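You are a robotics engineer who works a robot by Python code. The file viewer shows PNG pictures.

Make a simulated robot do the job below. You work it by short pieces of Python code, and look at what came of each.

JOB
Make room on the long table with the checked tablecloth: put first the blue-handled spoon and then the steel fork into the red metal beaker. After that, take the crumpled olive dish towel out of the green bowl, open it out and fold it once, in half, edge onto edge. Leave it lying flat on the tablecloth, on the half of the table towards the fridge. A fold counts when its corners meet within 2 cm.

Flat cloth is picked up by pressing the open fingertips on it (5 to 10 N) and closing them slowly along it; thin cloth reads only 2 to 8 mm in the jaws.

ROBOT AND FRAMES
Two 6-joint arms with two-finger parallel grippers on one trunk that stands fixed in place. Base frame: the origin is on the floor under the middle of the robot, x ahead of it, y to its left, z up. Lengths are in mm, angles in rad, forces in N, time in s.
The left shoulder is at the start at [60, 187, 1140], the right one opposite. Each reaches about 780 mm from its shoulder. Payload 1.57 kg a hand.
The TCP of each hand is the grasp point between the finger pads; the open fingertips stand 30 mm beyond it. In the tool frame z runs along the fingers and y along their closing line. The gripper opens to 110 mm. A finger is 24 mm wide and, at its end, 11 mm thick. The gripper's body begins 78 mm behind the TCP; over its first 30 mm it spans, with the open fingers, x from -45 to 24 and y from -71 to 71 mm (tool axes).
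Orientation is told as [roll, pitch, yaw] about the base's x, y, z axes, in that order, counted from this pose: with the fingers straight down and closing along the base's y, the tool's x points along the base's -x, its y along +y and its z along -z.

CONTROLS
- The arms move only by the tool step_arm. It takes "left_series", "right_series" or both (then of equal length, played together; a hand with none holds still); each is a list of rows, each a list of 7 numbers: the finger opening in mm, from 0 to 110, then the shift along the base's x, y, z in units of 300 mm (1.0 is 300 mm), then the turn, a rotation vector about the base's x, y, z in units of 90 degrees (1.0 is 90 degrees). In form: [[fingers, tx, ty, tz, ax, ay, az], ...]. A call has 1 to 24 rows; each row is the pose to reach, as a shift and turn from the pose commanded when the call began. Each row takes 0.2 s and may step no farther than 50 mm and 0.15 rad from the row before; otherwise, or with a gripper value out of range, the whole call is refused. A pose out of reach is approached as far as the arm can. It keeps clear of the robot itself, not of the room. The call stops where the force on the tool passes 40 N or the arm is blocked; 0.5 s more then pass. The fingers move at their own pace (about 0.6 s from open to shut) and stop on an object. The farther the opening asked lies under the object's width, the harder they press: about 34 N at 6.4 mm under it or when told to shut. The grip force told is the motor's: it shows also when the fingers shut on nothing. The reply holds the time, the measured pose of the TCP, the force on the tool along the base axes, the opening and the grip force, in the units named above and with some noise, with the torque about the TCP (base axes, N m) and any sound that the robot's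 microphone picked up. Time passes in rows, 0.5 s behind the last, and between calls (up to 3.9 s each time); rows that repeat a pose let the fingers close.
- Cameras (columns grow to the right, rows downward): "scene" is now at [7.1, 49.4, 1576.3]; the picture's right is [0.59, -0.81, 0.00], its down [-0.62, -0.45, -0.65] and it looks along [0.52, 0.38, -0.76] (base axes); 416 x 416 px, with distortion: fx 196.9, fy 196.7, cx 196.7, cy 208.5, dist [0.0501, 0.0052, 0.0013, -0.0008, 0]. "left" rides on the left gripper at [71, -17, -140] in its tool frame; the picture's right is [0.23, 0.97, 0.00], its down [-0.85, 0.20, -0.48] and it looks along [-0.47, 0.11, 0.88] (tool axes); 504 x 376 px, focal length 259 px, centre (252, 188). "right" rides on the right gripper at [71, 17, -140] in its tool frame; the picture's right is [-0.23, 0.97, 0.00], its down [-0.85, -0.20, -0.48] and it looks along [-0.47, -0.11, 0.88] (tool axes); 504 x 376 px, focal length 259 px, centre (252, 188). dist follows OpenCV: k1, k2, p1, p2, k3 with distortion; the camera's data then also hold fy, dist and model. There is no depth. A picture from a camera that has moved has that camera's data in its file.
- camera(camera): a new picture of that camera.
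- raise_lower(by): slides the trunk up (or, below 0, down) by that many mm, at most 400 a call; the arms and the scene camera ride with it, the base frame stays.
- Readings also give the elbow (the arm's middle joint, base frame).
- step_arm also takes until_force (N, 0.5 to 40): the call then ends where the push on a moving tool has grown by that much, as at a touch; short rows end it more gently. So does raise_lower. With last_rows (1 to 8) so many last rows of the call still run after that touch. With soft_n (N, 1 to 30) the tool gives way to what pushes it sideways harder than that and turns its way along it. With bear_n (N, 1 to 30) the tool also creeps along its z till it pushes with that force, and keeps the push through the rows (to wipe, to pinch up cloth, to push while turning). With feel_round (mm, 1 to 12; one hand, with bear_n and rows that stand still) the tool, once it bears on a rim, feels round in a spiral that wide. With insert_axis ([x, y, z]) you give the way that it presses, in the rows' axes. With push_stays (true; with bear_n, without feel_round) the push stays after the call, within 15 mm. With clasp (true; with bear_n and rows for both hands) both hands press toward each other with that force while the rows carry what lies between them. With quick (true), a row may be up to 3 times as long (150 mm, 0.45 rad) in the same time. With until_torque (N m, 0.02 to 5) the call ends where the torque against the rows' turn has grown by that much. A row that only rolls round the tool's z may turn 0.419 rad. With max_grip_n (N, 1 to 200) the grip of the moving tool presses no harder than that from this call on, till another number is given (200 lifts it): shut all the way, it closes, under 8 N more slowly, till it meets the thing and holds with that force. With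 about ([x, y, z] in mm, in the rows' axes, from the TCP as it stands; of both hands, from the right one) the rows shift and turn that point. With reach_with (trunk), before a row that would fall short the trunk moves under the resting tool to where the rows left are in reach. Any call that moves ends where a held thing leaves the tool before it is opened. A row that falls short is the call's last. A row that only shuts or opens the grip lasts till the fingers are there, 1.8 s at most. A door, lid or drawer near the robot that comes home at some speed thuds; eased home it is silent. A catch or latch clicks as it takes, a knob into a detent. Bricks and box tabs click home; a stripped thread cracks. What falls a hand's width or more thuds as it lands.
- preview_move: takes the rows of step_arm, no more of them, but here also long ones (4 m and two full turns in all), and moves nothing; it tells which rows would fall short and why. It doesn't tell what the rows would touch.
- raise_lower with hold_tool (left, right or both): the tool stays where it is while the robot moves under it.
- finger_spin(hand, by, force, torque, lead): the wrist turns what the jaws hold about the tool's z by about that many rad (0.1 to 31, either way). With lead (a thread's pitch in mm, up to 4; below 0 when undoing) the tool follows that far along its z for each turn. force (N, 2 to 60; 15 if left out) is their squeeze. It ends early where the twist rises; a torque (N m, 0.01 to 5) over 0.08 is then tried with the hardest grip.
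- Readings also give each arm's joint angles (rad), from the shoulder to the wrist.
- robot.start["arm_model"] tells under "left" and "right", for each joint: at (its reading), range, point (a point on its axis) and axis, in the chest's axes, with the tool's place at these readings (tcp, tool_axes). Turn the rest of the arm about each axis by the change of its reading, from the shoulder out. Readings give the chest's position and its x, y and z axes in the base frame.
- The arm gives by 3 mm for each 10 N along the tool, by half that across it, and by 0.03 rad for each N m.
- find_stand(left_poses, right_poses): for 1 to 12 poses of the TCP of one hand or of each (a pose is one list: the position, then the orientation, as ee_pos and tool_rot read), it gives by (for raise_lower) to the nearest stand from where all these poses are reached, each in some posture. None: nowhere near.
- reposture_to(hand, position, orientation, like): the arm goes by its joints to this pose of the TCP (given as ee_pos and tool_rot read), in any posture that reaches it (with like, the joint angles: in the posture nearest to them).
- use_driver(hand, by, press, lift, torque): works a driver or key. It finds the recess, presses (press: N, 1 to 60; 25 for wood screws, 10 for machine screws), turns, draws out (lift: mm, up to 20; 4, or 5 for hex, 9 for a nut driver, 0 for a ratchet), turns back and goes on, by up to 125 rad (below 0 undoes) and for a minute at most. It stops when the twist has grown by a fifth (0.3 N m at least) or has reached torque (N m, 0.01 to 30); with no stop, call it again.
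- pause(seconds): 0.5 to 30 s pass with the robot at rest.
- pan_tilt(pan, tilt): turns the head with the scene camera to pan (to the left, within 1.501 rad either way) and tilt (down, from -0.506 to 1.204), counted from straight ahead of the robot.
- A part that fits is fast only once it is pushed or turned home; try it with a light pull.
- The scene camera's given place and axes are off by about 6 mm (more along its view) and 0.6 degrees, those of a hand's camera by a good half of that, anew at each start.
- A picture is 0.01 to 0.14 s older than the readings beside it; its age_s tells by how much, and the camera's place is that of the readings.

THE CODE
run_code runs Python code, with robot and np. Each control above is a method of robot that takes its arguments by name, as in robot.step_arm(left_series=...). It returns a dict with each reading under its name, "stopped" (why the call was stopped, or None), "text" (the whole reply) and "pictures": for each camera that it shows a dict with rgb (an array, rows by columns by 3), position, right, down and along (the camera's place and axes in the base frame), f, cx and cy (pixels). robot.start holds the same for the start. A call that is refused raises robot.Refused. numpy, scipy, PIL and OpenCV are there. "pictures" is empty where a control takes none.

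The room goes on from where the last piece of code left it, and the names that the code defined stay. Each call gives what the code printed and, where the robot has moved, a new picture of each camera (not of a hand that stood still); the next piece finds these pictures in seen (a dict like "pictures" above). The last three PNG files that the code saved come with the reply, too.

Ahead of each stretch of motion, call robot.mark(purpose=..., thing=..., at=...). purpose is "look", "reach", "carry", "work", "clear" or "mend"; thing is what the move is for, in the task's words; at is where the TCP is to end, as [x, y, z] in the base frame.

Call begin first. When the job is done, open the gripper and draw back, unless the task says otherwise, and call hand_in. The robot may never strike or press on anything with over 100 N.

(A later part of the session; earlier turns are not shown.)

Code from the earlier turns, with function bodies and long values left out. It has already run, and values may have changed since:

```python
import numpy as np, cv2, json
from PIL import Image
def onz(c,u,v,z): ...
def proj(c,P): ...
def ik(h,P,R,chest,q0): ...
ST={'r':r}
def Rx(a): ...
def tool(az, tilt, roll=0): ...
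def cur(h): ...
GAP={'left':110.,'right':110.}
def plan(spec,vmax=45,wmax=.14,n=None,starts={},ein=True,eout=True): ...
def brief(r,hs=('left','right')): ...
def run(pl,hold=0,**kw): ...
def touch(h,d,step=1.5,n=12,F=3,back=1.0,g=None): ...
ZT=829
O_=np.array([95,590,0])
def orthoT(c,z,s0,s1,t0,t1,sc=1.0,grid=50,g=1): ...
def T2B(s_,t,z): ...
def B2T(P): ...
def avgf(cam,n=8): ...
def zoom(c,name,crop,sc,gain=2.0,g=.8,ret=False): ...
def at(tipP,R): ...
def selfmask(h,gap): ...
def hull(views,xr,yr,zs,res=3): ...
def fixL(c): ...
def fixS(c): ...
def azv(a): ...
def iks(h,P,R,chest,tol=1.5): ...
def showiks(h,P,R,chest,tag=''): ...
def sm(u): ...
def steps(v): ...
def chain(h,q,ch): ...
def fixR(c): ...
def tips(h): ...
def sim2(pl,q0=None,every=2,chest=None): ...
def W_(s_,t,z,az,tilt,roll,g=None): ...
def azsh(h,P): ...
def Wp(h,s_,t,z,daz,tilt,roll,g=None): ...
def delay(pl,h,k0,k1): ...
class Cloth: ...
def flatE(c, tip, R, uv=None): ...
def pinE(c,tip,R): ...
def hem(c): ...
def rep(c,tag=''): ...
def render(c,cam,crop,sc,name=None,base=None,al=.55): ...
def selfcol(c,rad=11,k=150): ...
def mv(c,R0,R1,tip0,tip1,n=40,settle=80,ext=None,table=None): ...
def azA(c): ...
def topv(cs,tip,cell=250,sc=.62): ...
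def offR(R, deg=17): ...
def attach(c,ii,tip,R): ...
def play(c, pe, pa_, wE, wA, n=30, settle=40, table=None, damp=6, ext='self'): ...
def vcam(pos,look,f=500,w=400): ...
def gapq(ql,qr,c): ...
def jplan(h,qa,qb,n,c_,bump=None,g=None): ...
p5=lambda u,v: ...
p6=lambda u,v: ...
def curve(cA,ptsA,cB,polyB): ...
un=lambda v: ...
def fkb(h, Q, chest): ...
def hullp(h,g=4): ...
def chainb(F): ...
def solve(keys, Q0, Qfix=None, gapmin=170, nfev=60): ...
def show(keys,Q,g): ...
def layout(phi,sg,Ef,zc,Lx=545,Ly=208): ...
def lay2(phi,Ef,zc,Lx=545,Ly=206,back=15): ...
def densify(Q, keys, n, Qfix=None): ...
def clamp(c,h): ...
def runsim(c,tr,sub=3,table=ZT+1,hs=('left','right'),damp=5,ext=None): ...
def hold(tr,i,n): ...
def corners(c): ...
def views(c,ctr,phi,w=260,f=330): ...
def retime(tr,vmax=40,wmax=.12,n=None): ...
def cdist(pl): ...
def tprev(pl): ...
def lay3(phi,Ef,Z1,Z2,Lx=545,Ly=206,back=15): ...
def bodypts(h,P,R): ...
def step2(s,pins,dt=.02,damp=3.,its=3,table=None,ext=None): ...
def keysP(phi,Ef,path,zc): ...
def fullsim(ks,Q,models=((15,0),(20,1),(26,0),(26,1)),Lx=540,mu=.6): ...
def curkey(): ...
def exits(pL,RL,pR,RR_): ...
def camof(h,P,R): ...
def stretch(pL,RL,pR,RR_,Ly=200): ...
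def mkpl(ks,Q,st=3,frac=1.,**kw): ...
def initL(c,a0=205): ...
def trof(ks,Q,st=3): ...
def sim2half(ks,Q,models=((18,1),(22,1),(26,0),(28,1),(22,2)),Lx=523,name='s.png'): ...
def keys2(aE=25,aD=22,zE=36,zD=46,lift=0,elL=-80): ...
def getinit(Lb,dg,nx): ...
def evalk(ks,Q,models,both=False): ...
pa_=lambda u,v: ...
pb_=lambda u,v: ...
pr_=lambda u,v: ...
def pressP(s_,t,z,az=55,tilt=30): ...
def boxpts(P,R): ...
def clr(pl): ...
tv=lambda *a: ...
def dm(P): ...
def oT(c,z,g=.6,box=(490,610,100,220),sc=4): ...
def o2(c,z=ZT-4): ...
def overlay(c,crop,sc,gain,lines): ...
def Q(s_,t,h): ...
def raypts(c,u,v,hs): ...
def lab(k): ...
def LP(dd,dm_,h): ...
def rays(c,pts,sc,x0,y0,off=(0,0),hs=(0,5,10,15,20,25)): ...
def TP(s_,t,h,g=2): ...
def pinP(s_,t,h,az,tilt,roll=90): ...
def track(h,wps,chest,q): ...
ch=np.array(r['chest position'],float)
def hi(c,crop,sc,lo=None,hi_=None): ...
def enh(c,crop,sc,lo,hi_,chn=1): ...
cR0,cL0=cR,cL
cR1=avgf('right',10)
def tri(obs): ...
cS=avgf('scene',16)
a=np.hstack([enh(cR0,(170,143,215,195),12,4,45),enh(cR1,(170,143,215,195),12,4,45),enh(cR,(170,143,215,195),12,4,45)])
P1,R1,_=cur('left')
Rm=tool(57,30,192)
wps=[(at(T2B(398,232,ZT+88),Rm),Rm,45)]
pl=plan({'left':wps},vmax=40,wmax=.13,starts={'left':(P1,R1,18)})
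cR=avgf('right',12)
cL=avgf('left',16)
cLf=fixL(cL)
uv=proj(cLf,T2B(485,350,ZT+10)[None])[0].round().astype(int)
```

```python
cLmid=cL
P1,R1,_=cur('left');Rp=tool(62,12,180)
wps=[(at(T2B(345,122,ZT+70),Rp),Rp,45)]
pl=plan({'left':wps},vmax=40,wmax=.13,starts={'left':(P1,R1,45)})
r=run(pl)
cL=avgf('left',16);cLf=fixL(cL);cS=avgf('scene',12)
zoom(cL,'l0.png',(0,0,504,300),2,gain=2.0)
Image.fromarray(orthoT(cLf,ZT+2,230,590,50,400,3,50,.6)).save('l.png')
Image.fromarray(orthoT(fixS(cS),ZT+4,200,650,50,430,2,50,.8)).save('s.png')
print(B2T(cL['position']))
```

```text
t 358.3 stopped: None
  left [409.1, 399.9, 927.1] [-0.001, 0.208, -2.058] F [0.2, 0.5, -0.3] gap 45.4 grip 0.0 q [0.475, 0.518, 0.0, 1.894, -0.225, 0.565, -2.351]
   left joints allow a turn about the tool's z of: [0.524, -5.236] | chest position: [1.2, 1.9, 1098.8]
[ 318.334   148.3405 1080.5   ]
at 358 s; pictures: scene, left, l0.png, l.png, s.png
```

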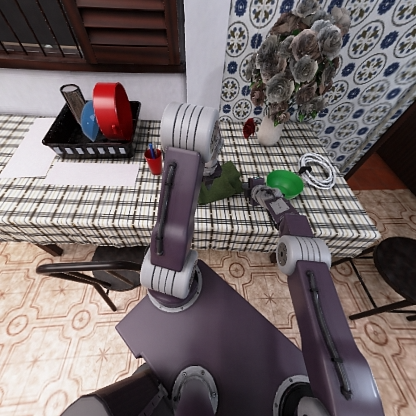

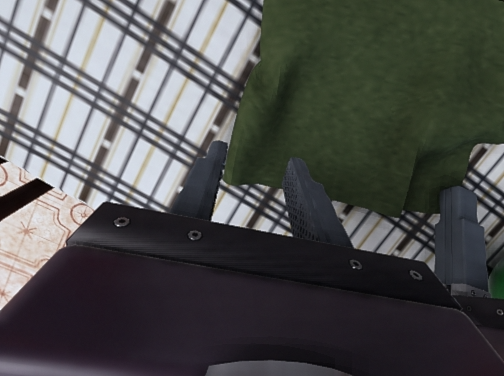

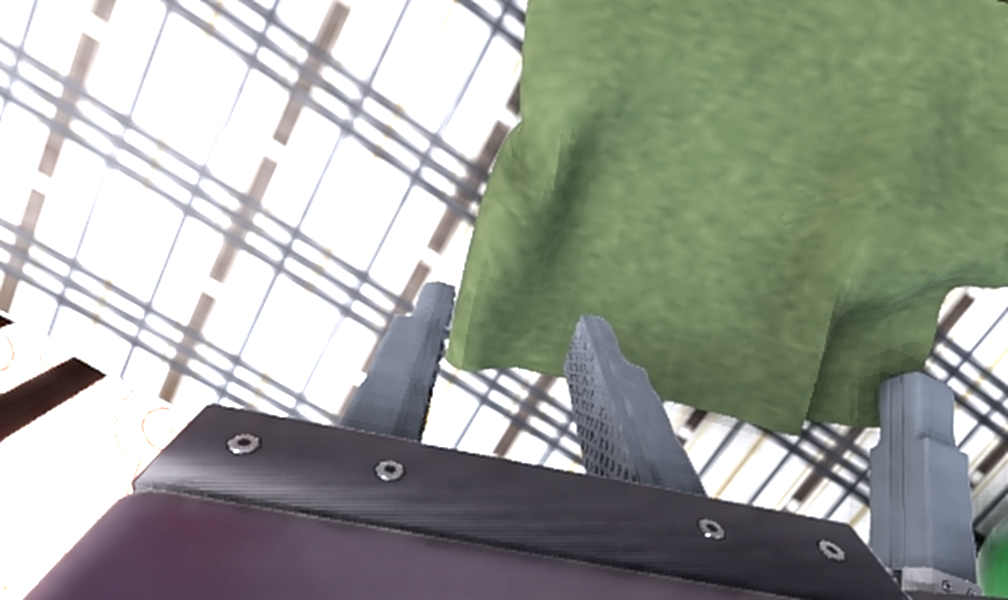

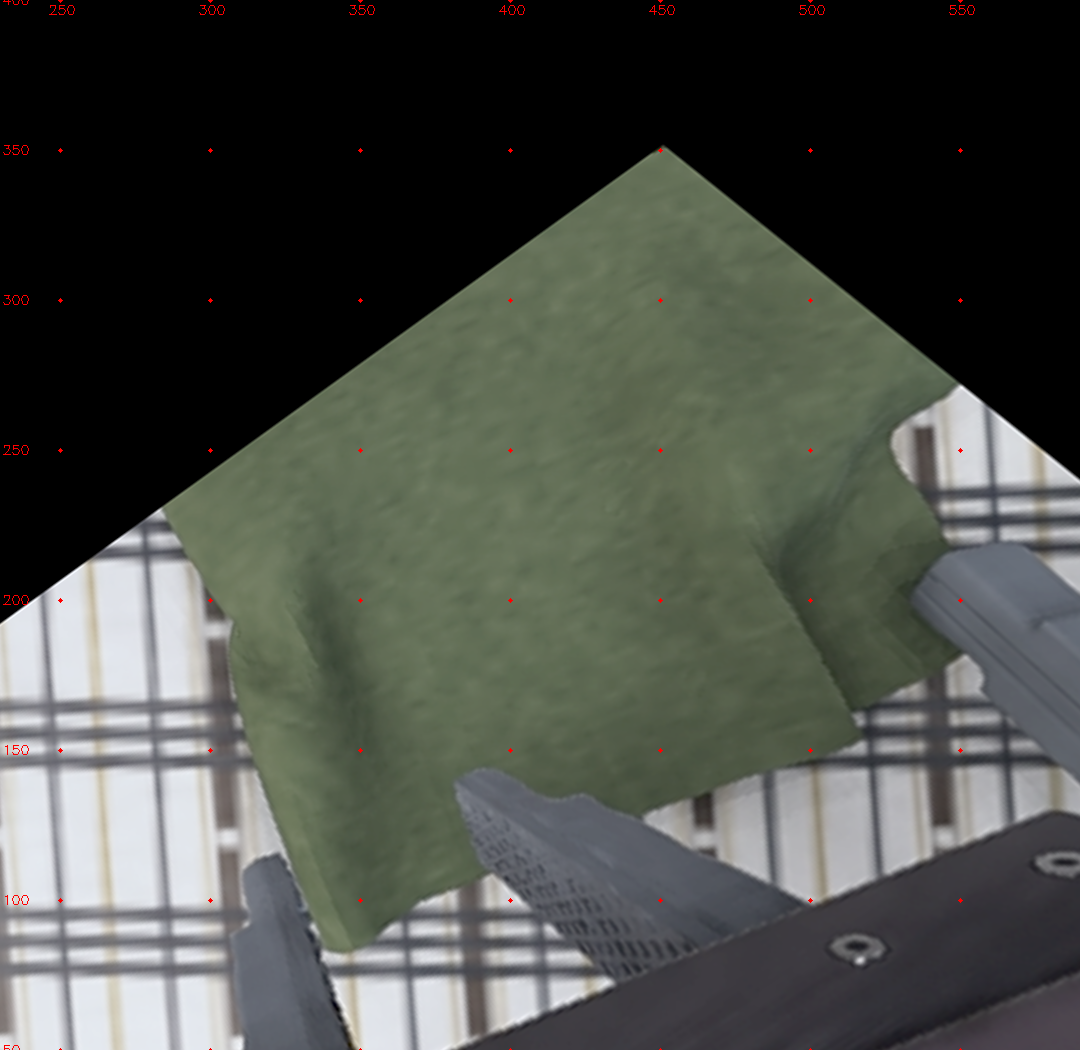

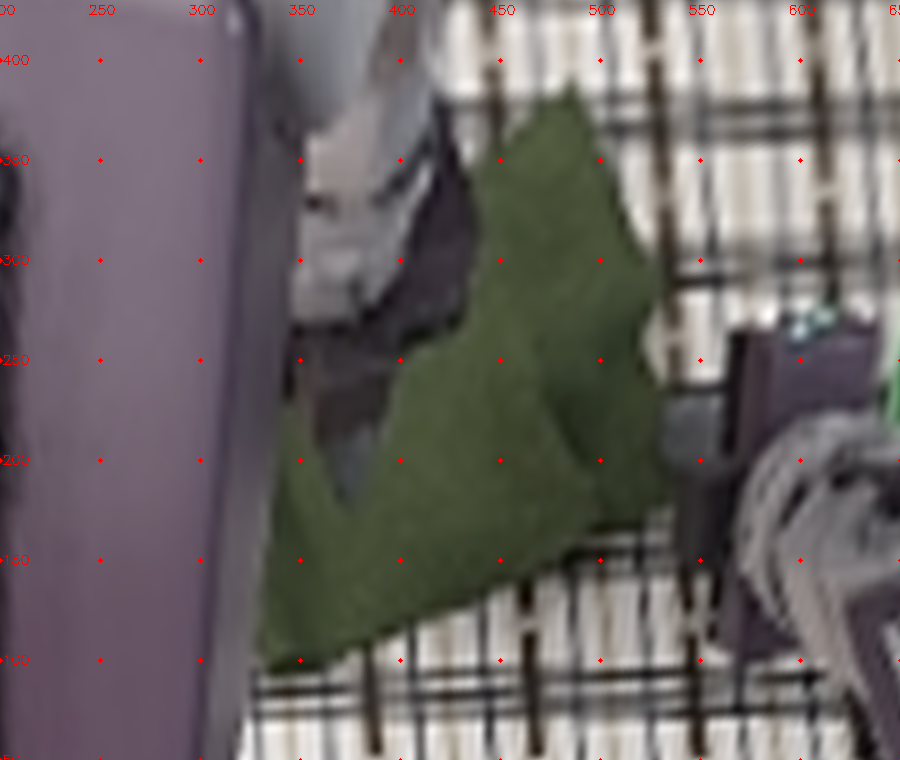

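```python
cRpin=cR;cLhov=cL
P2,R2,_=cur('right')
tgt=P2+tv(14,-18,34)
pl=plan({'right':[(P2+tv(1,-2,10),R2,0),(tgt,R2,0)]},vmax=14,starts={'right':(P2,R2,0)})
print(tprev(pl))
robot.mark(purpose='clear',thing='near corner of the dish towel',at=tgt.tolist())
r=run(pl,hold=1)
cR=avgf('right',16);cL=avgf('left',16);cLf=fixL(cL);cRf=fixR(cR);cS=avgf('scene',12)
Image.fromarray(enh(cR,(120,60,380,270),4,8,80)).save('r.png')
Image.fromarray(orthoT(cLf,ZT+2,280,620,50,330,3,50,.6)).save('l.png')
Image.fromarray(orthoT(fixS(cS),ZT+4,200,650,50,430,2,50,.8)).save('s.png')
```

```text
every row is in reach
t 359.9 stopped: None
  right [586.4, 266.7, 892.1] [-0.924, 0.003, 2.498] F [0.9, 0.8, -0.4] gap 0.0 grip 26.4 q [-0.632, 1.248, 0.0, 0.941, -1.773, -0.237, 0.023]
   right joints allow a turn about the tool's z of: [2.967, -2.967] | chest position: [1.3, 1.9, 1098.8]
at 360 s; pictures: scene, right, r.png, l.png, s.png
```

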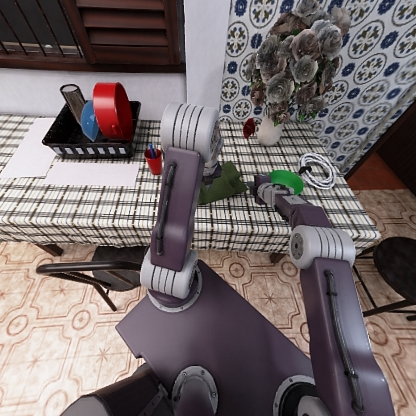

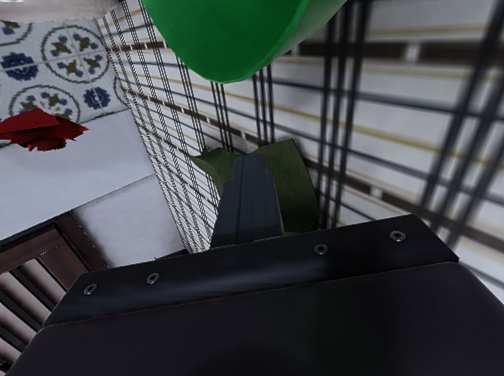

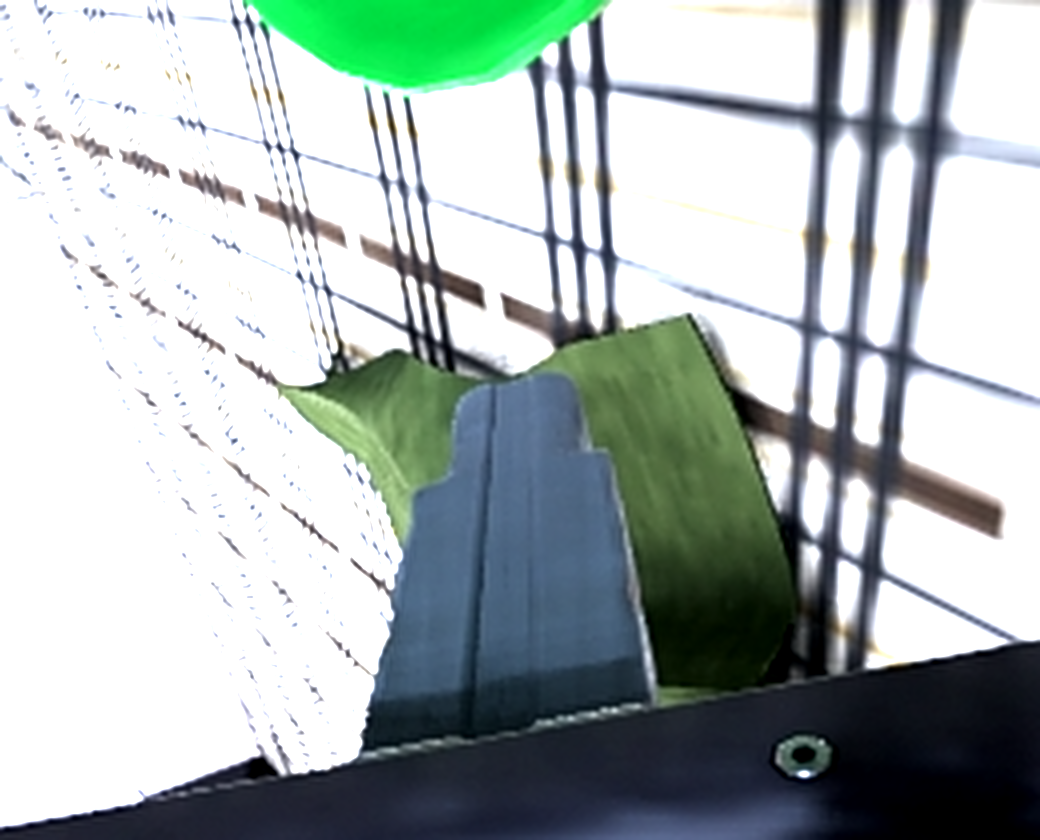

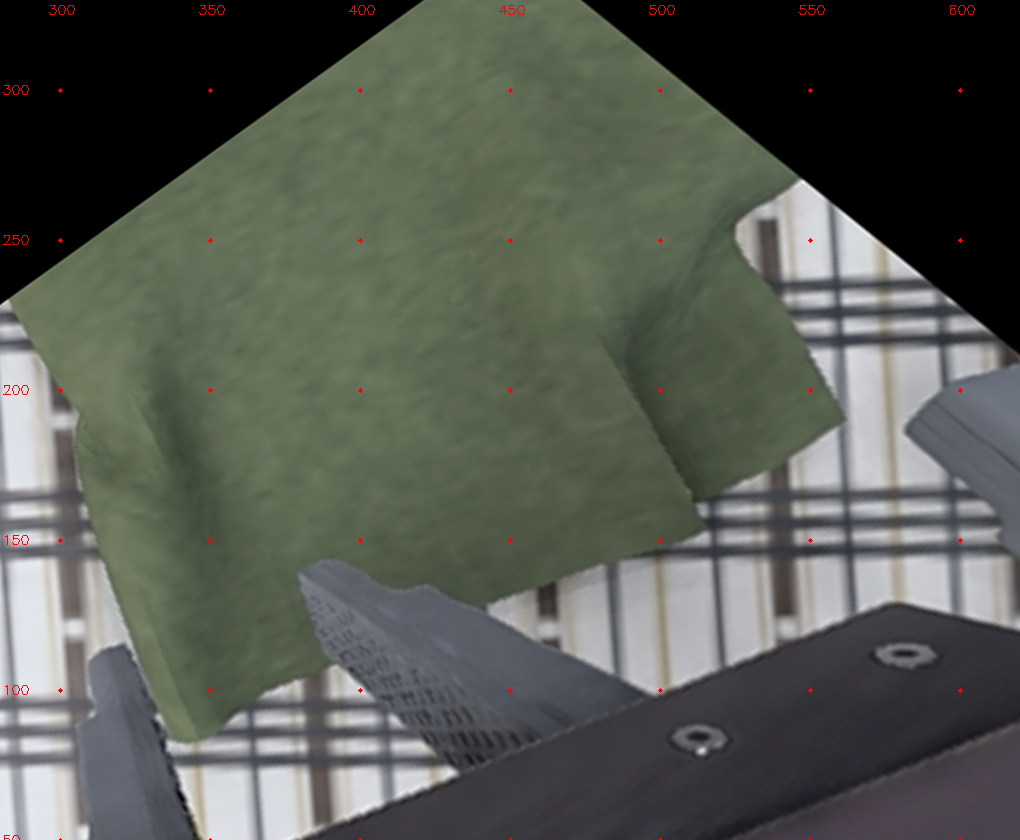

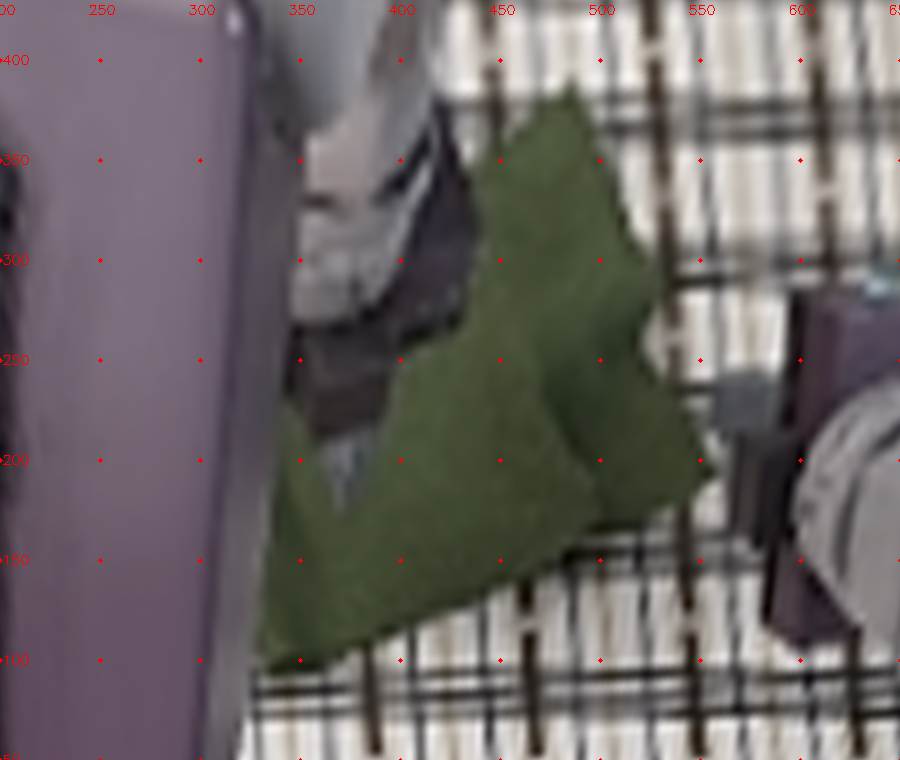

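```python
rays(cLf,dict(edge1=(0,318),edge2=(205,408)),2,0,0,hs=(0,))
P1,R1,_=cur('left');Rp=tool(62,10,180)
Pq=T2B(340,108,ZT+12)-Rp@[-12,0,30]*np.array([0,0,1])-Rp@[0,0,30]*np.array([1,1,0])
print(B2T(Pq+30*Rp[:,2]))
pl=plan({'left':[(Pq+tv(1,3,22),Rp,34),(Pq,Rp,34)]},vmax=25,starts={'left':(P1,R1,45)})
print(tprev(pl))
robot.mark(purpose='reach',thing='fold of the dish towel',at=(Pq-[0,0,8]).tolist())
r=run(pl)
r=touch('left',[0,0,-1],step=1.5,n=10,F=2.5)
cL=avgf('left',10)
zoom(cL,'l0.png',(100,40,504,280),2.5,gain=2.0)
P,R,_=cur('left');print(B2T(tips('left')),B2T(P+R@[-12,0,30]))
```

```text
edge1 [(153, -19)]
edge2 [(251, -8)]
[339.98674    107.995788   843.08377813]
every row is in reach
t 361.2 stopped: None
  left [391.1, 394.6, 872.0] [0.004, 0.179, -2.058] F [-0.1, -0.2, -0.9] gap 34.5 grip 0.0 q [0.496, 0.628, 0.0, 1.976, -0.253, 0.396, -2.327]
   left joints allow a turn about the tool's z of: [0.698, -5.236] | chest position: [1.3, 2.0, 1098.8]
t 363.2 stopped: stopped in row 8 (left hand): the force on the tool changed by as much as was asked; the commanded pose now lies on the row's line, as far along as the tool got
  left [393.7, 393.4, 864.7] [0.004, 0.179, -2.058] F [0.0, -0.3, 1.8] gap 34.2 grip 0.1 q [0.494, 0.653, 0.0, 1.972, -0.264, 0.375, -2.313]
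   left joints allow a turn about the tool's z of: [0.698, -5.236] | chest position: [1.1, 1.8, 1098.8] | stopped in row 8 (left hand): the force on the tool changed by as much as was asked; the commanded pose now lies on the row's line, as far along as the tool got
[340.87276027 106.89255777 835.17956925] [345.29490659  95.94384333 833.04302157]
at 363 s; pictures: scene, left, l0.png
```

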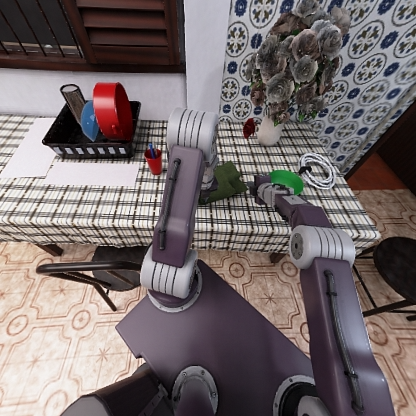

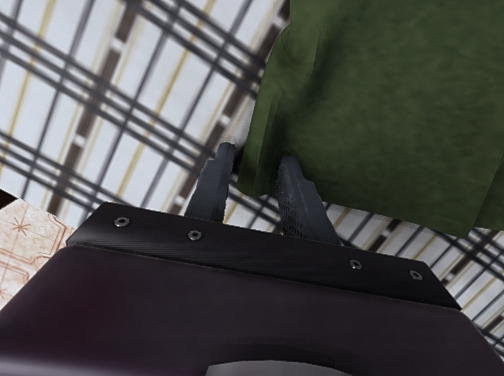

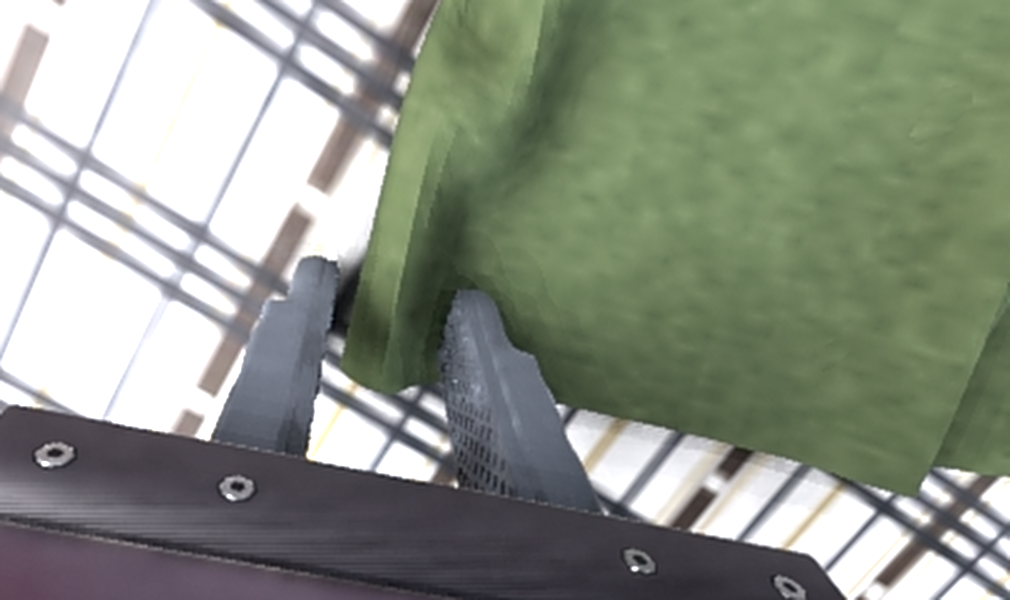

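```python
robot.mark(purpose='work',thing='fold of the dish towel',at=cur('left')[0].tolist())
gs=[29,24,19,14,9,5,1.5,1.5]
rows=[[g,0,0,0,0,0,0] for g in gs]
r=robot.step_arm(left_series=rows);ST['r']=r;GAP['left']=1.5;brief(r,['left'])
cR=avgf('right',12);cL=avgf('left',10);cS=avgf('scene',10)
zoom(cL,'l0.png',(100,40,504,280),2.5,gain=2.0)
Image.fromarray(enh(cR,(160,100,340,260),5,8,80)).save('r.png')
Image.fromarray(orthoT(fixS(cS),ZT+4,200,650,50,430,2,50,.8)).save('s.png')
```

```text
t 371.2 stopped: None
  left [394.4, 395.2, 864.3] [0.006, 0.174, -2.057] F [-0.2, 0.7, 0.7] gap 2.7 grip 34.3 q [0.497, 0.653, 0.0, 1.969, -0.251, 0.38, -2.328]
   left joints allow a turn about the tool's z of: [0.698, -5.236] | chest position: [1.2, 1.9, 1098.8]
at 371 s; pictures: scene, left, l0.png, r.png, s.png
```

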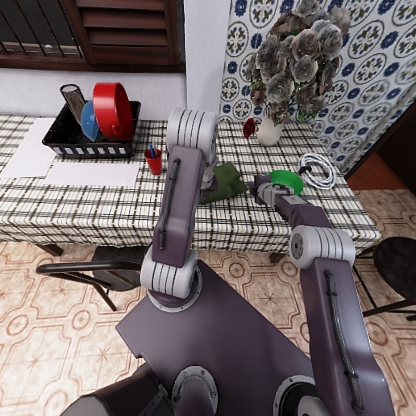

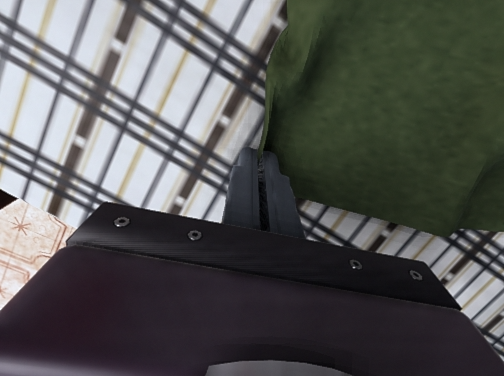

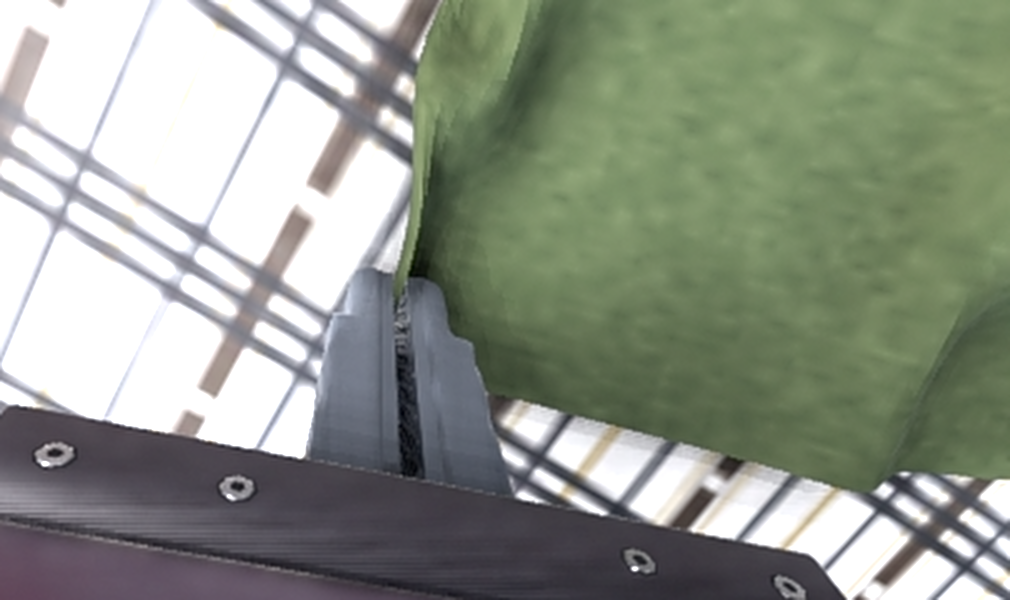

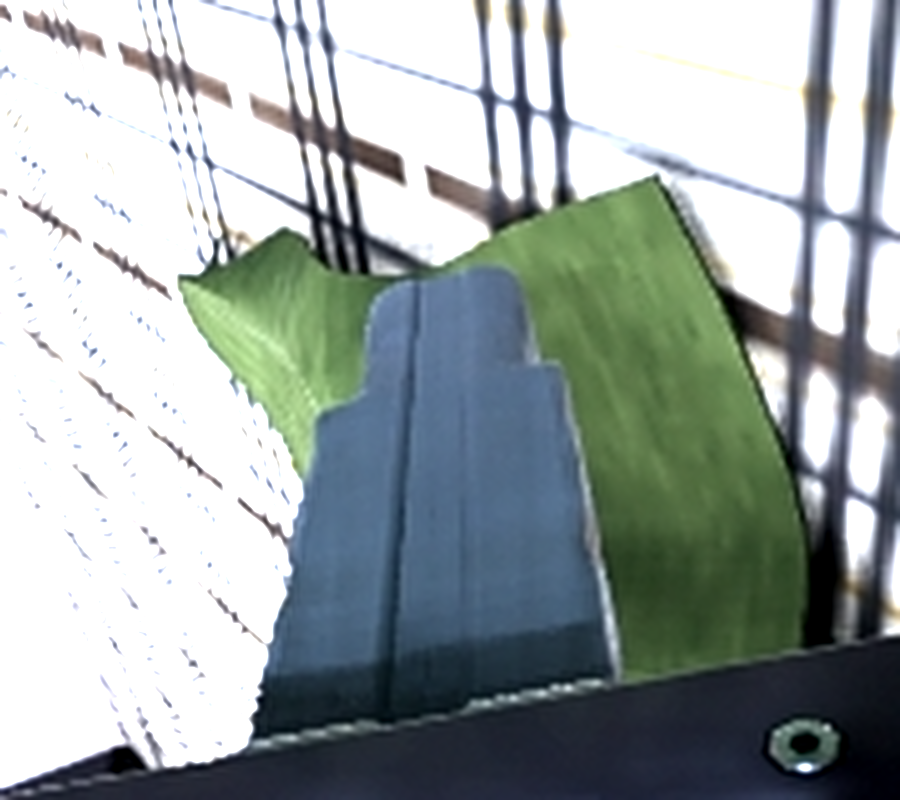

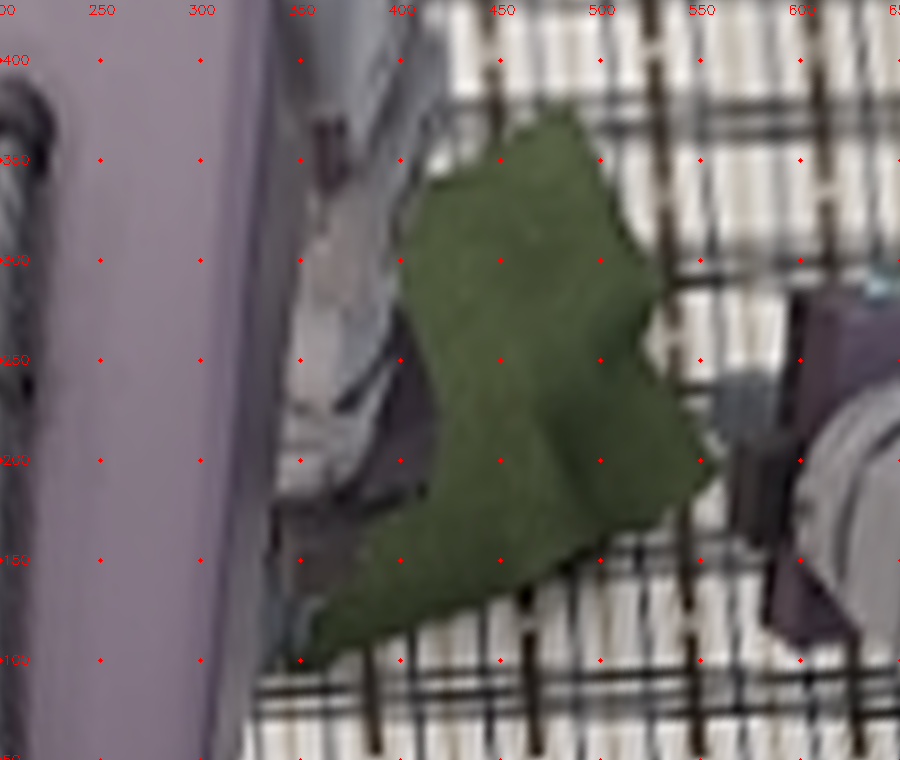

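```python
P1,R1,_=cur('left')
tgt=P1+tv(-15,-24,5)
pl=plan({'left':[(P1+tv(-3,-5,4),Rp,1.5),(tgt,Rp,1.5)]},vmax=7,starts={'left':(P1,R1,1.5)})
robot.mark(purpose='work',thing='fold of the dish towel',at=tgt.tolist())
r=run(pl,hold=1)
cR=avgf('right',12);cL=avgf('left',10);cS=avgf('scene',10)
zoom(cL,'l0.png',(100,0,504,280),2.5,gain=2.0)
Image.fromarray(enh(cR,(160,100,340,260),5,8,80)).save('r.png')
Image.fromarray(orthoT(fixS(cS),ZT+4,200,650,30,430,2,50,.8)).save('s.png')
```

```text
t 373.2 stopped: None
  left [367.0, 389.8, 868.5] [-0.001, 0.176, -2.059] F [0.1, 0.5, 0.2] gap 2.7 grip 34.1 q [0.522, 0.585, 0.0, 2.094, -0.305, 0.325, -2.299]
   left joints allow a turn about the tool's z of: [0.698, -5.236] | chest position: [1.3, 1.9, 1098.8]
at 373 s; pictures: scene, left, l0.png, r.png, s.png
```

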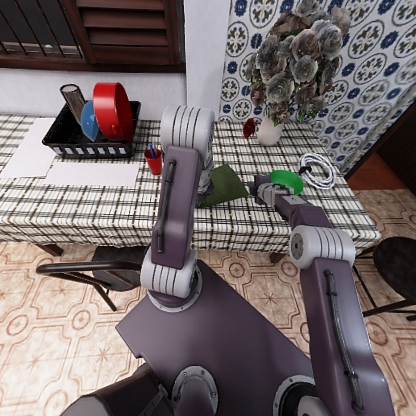

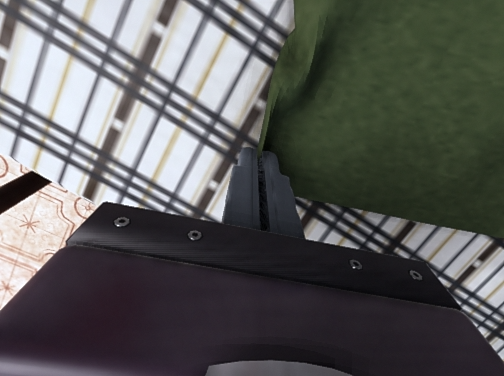

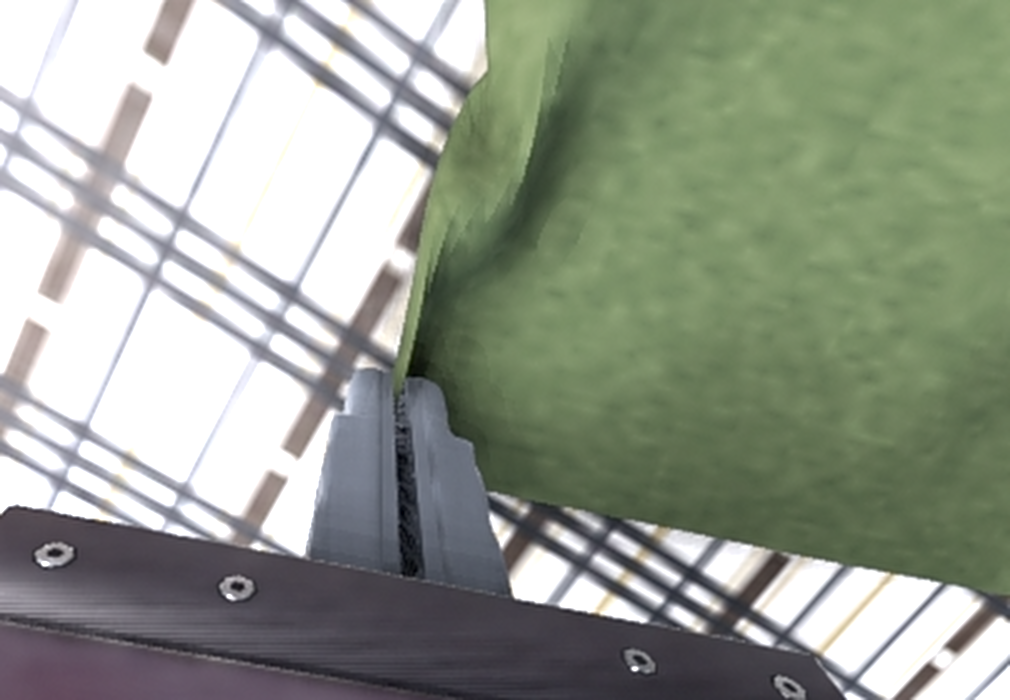

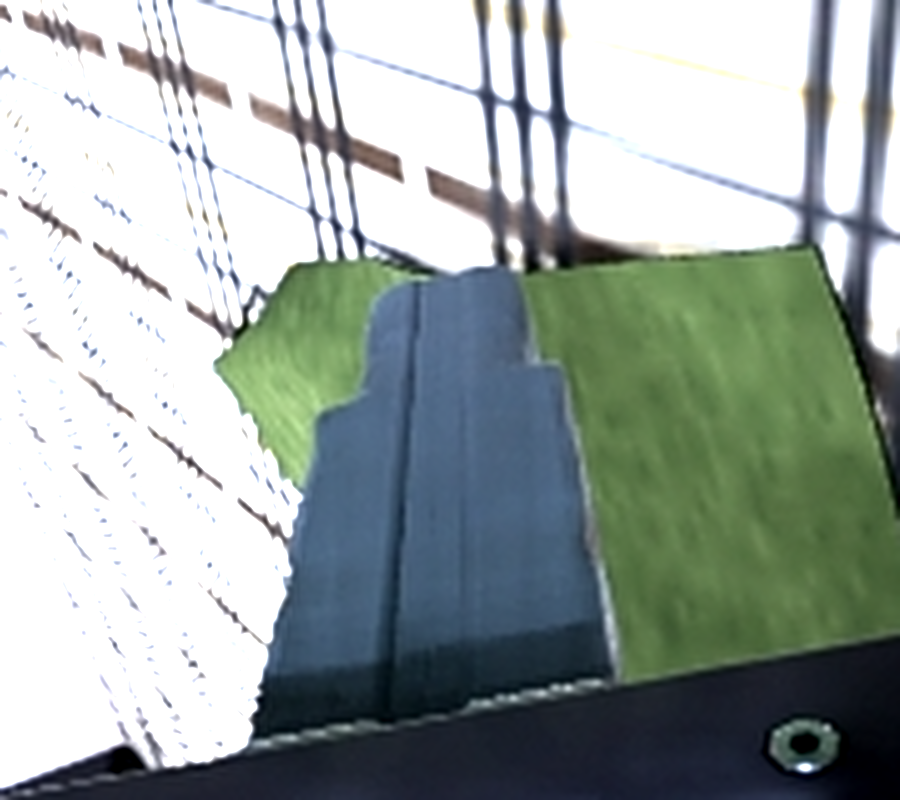

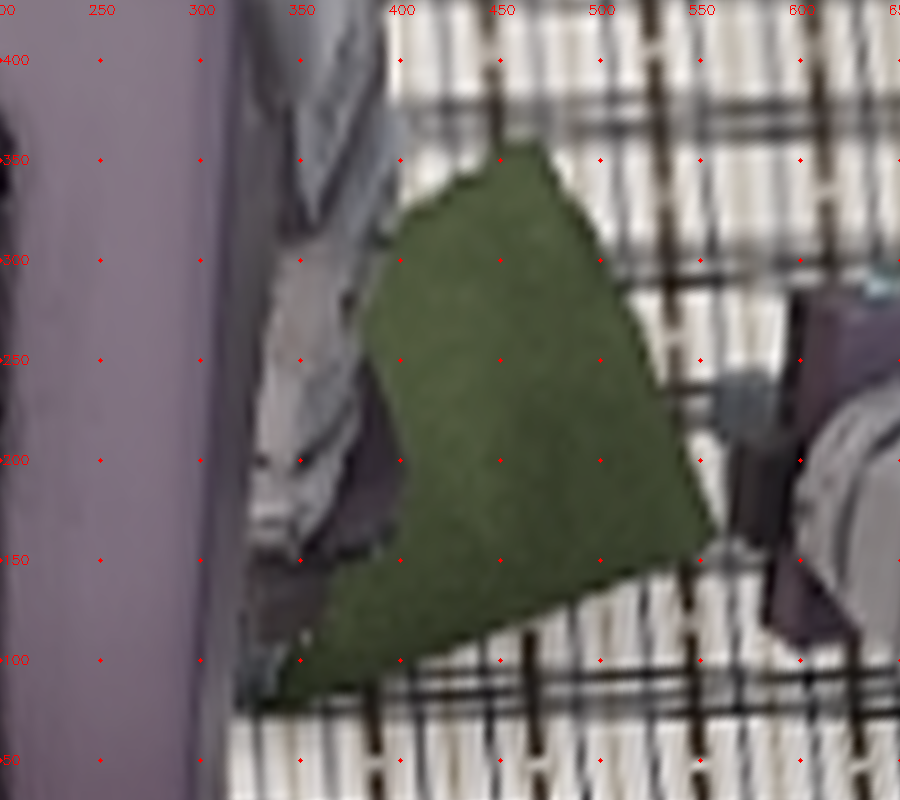

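```python
cR=avgf('right',32);cS=avgf('scene',24);cRf=fixR(cR);cSf=fixS(cS)
Image.fromarray(enh(cR,(190,135,250,200),15,4,70)).save('r.png')
zoom(cS,'s0.png',(205,150,260,215),14,gain=1.5)
rays(cRf,dict(D=(215,368),b1=(295,265),b2=(370,258),b3=(430,270),b4=(600,265),E=(815,246),C=(250,305)),5,160,100,off=(3,-2),hs=(0,5,10,15,20,25,30))
for nm,p in dict(D=(466,358),E=(559,160)).items():
    uv=proj(cSf,T2B(*p,ZT+4)[None])[0]
    print(nm,uv,[tuple((B2T(onz(cSf,uv[0],uv[1],ZT-4+h))[:2]+[6,0]).round().astype(int).tolist()) for h in(0,5,10,15,20,25,30)])
print(B2T(cR['position']))
```

```text
D [(428, 396), (436, 384), (445, 372), (453, 360), (461, 349), (470, 337), (478, 325)]
b1 [(494, 328), (500, 319), (506, 309), (512, 300), (518, 290), (524, 281), (530, 271)]
b2 [(511, 291), (517, 282), (522, 274), (528, 266), (533, 258), (538, 250), (544, 242)]
b3 [(518, 266), (523, 259), (528, 252), (533, 245), (539, 237), (544, 230), (549, 223)]
b4 [(541, 212), (546, 207), (550, 202), (554, 196), (559, 191), (563, 186), (567, 180)]
E [(563, 166), (567, 162), (570, 159), (574, 155), (577, 151), (581, 148), (585, 144)]
C [(468, 360), (475, 349), (482, 339), (489, 328), (496, 317), (503, 307), (510, 296)]
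D [226.50022968 163.81204508] [(473, 367), (472, 361), (472, 356), (471, 350), (470, 345), (469, 339), (468, 333)]
E [248.74392468 194.43876814] [(567, 167), (566, 162), (564, 158), (563, 154), (561, 150), (560, 146), (558, 142)]
[659.8495  64.7561 964.7   ]
at 373 s; pictures: r.png, s0.png
```

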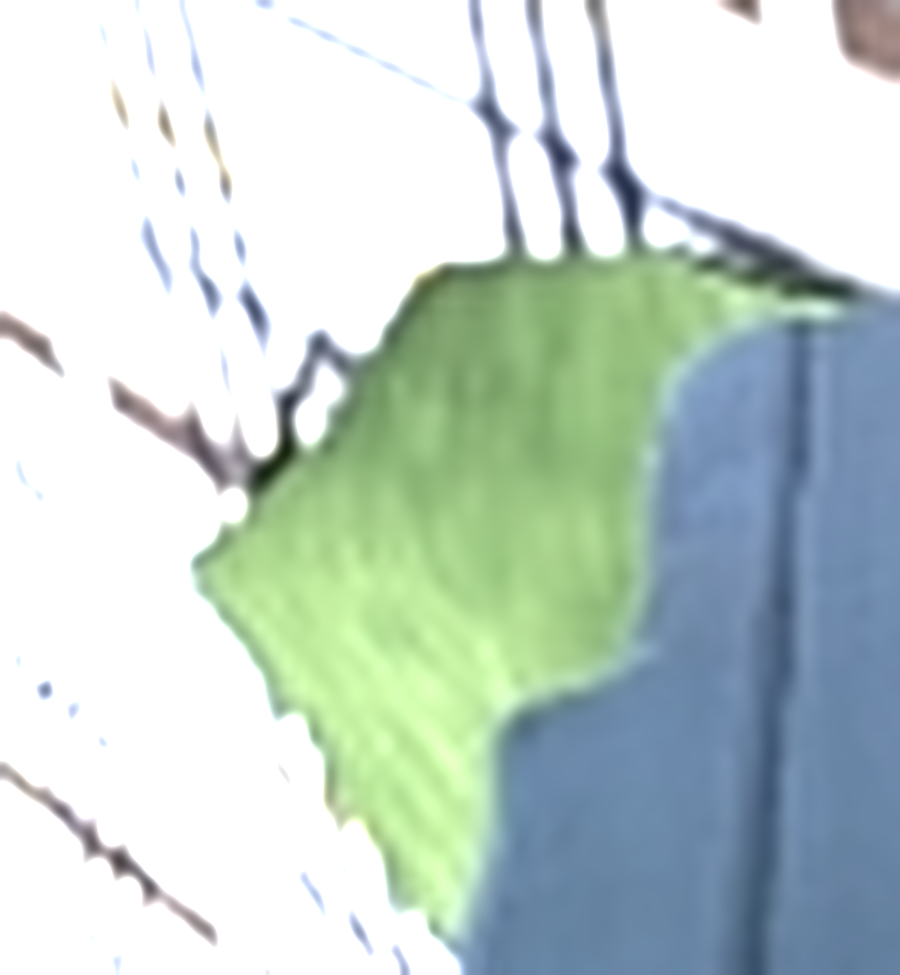

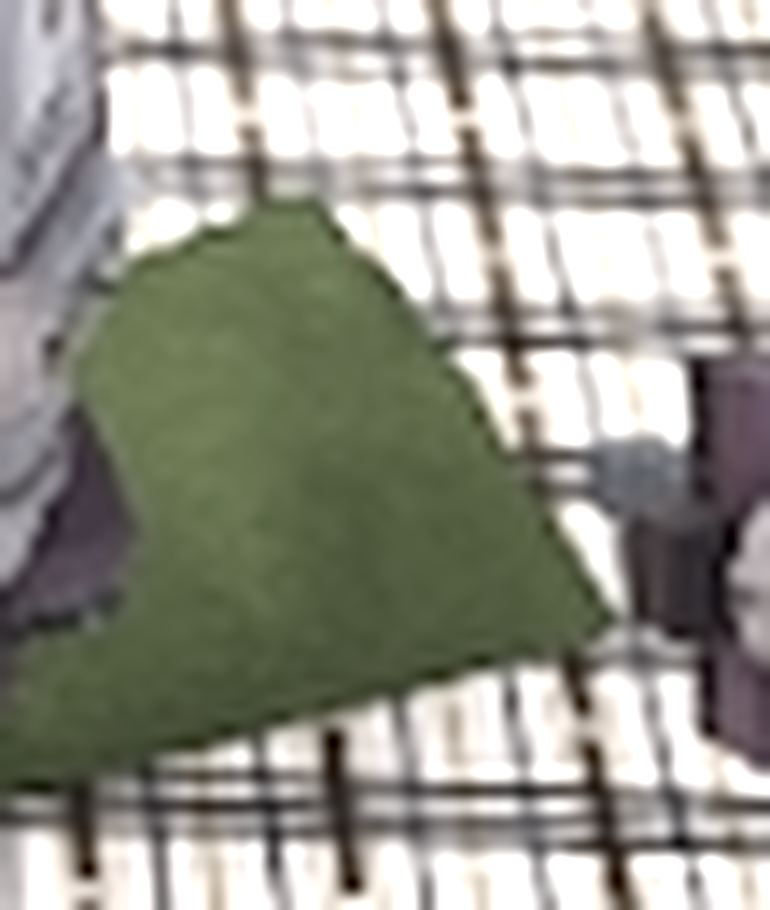

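```python
P1,R1,_=cur('left')
q0=np.array(ST['r']['left_joint angles'])
Cc=T2B(472,345,ZT+8)
for az,tl,ro,tp in [(-50,45,270,(425,345,45)),(-40,50,270,(425,335,45)),(-60,45,270,(425,345,45)),(-30,50,270,(420,335,45)),(-50,45,180,(420,370,45)),(-50,55,180,(410,380,35)),(-50,45,240,(425,355,45)),(-70,40,270,(425,355,50))]:
    R=tool(az,tl,ro);P=at(T2B(tp[0],tp[1],ZT+tp[2]),R)
    c=camof('left',P,R);v=Cc-c['position'];vt=B2T(O_+v)
    Rm=tool(20,20,215)
    wps=[(P1+[0,0,60],R1,20),(at(T2B(390,230,ZT+110),Rm),Rm,40),(P,R,60)]
    pl=plan({'left':wps},n=16,starts={'left':(P1,R1,1.5)});q=q0.copy();em=0
    for Pi,Ri in zip(*pl['left'][:2]):
        q,e=ik('left',Pi,Ri,ch,q);em=max(em,e)
    print(az,tl,ro,'cam',(B2T(c['position'])-[0,0,ZT]).round(),'view az %.0f el %.0f rng %.0f'%(np.degrees(np.arctan2(vt[1],vt[0])),np.degrees(np.arcsin(-v[2]/np.linalg.norm(v))),np.linalg.norm(v)),'px',proj(c,np.array([Cc,T2B(420,322,ZT),T2B(380,305,ZT)])).round().tolist(),q[[0,1,3,4,5,6]].round(2),round(em))
```

```text
-50 45 270 cam [293. 416. 153.] view az -22 el 37 rng 241 px [[260.0, 139.0], [205.0, 165.0], [159.0, 193.0]] [ 0.73  1.57  0.03  0.68  1.34 -3.  ] 74
-40 50 270 cam [274. 381. 141.] view az -10 el 33 rng 242 px [[255.0, 136.0], [201.0, 154.0], [152.0, 176.0]] [ 0.78  1.61  0.03  0.8   1.32 -3.  ] 44
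-60 45 270 cam [307. 438. 153.] view az -29 el 37 rng 238 px [[261.0, 131.0], [209.0, 165.0], [167.0, 198.0]] [ 0.71  1.56  0.03  0.64  1.37 -3.  ] 104
-30 50 270 cam [263. 354. 141.] view az -2 el 33 rng 248 px [[256.0, 145.0], [204.0, 154.0], [155.0, 166.0]] [ 0.8   1.63  0.03  0.84  1.28 -3.  ] 16
-50 45 180 cam [350. 387. 215.] view az -19 el 58 rng 244 px [[281.0, 131.0], [296.0, 192.0], [309.0, 240.0]] [ 0.75  1.35  0.62 -2.27 -0.96 -1.92] 111
-50 55 180 cam [311. 397. 191.] view az -18 el 47 rng 249 px [[292.0, 130.0], [310.0, 188.0], [329.0, 235.0]] [ 0.8   1.42  0.6  -2.1  -0.96 -2.02] 97
-50 45 240 cam [320. 425. 180.] view az -28 el 45 rng 243 px [[263.0, 145.0], [225.0, 194.0], [197.0, 236.0]] [ 0.61  1.52  0.03  0.43  1.24 -3.  ] 145
-70 40 270 cam [335. 464. 169.] view az -41 el 42 rng 243 px [[264.0, 132.0], [215.0, 170.0], [179.0, 204.0]] [ 0.66  1.52  0.03  0.52  1.38 -3.  ] 132
at 373 s; pictures: none, as the robot has not moved
```

```python
P1,R1,_=cur('left')
Rm=tool(57,24,185)
Pm=at(T2B(415,150,ZT+125),Rm)
c=camof('left',Pm,Rm);print(B2T(c['position']).round(),proj(c,np.array([T2B(*p,ZT+5) for p in((322,58),(566,163),(470,340),(255,250))])).round().tolist())
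dv=tv(-.92,-.39,0)
wps=[(P1+dv*2+[0,0,2],Rp,12),(P1+dv*3+[0,0,6],Rp,24),(P1+dv*3+[0,0,45],Rp,36),(Pm,Rm,90)]
pl1=plan({'left':wps[:2]},n=3,starts={'left':(P1,R1,1.5)},eout=False)
pl2=plan({'left':wps[2:]},vmax=35,starts={'left':wps[1]})
pl={'left':tuple(np.concatenate([a,b[1:]]) for a,b in zip(pl1['left'],pl2['left']))}
print(pl['left'][2].round(),tprev(pl));sim2(pl,every=4)
```

```text
[ 395.  138. 1137.] [[125.0, 185.0], [344.0, 220.0], [364.0, 56.0], [166.0, 1.0]]
[ 2.  5. 14. 24. 27. 33. 43. 55. 66. 78. 86. 90.] every row is in reach
0 L [326.  84. 839.] [ 0.52  0.6   2.09 -0.3   0.32 -2.31] 0 | R [559. 191. 877.] [-0.63  1.25  0.94 -1.78 -0.24  0.03] 0 | sep 259 gap 249
4 L [324.  83. 856.] [ 0.53  0.54  2.09 -0.25  0.37 -2.37] 0 | R [559. 191. 877.] [-0.63  1.25  0.94 -1.78 -0.24  0.03] 0 | sep 261 gap 252
8 L [355. 108. 933.] [ 0.41  0.36  2.04 -0.37  0.51 -2.17] 0 | R [559. 191. 877.] [-0.63  1.25  0.94 -1.78 -0.24  0.03] 0 | sep 228 gap 228
11 L [415. 150. 954.] [ 0.25  0.45  1.84 -0.51  0.6  -1.92] 0 | R [559. 191. 877.] [-0.63  1.25  0.94 -1.78 -0.24  0.03] 0 | sep 169 gap 179
at 373 s; pictures: scene
```

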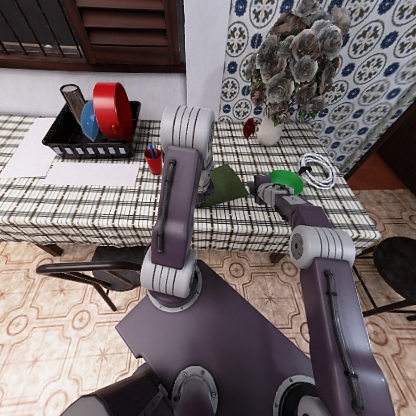

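```python
Pm=at(T2B(405,165,ZT+145),Rm)
wps[-1]=(Pm,Rm,30)
wps[2]=(wps[2][0],Rp,30)
pl2=plan({'left':wps[2:]},vmax=38,starts={'left':wps[1]})
pl={'left':tuple(np.concatenate([a,b[1:]]) for a,b in zip(pl1['left'],pl2['left']))}
robot.mark(purpose='clear',thing='fold of the dish towel',at=Pm.tolist())
r=run(pl)
cR=avgf('right',12);cL=avgf('left',24);cS=avgf('scene',16);cLf=fixL(cL);cRf=fixR(cR);cSf=fixS(cS)
Image.fromarray(enh(cL,(100,0,400,250),3.5,10,80)).save('l0.png')
Image.fromarray(orthoT(cLf,ZT+2,220,600,30,390,2.8,50,.6)).save('l.png')
Image.fromarray(orthoT(cSf,ZT+4,200,650,30,430,2,50,.8)).save('s.png');print(B2T(cL['position']))
```

```text
t 375.9 stopped: None
  left [473.5, 377.4, 1001.5] [0.031, 0.415, -2.052] F [1.7, 0.0, 0.7] gap 29.8 grip 0.0 q [0.284, 0.435, 0.0, 1.761, -0.445, 0.674, -2.033]
   left joints allow a turn about the tool's z of: [0.873, -5.061] | chest position: [1.4, 1.8, 1098.8]
[ 384.8392  151.5678 1159.9   ]
at 376 s; pictures: scene, left, l0.png, l.png, s.png
```

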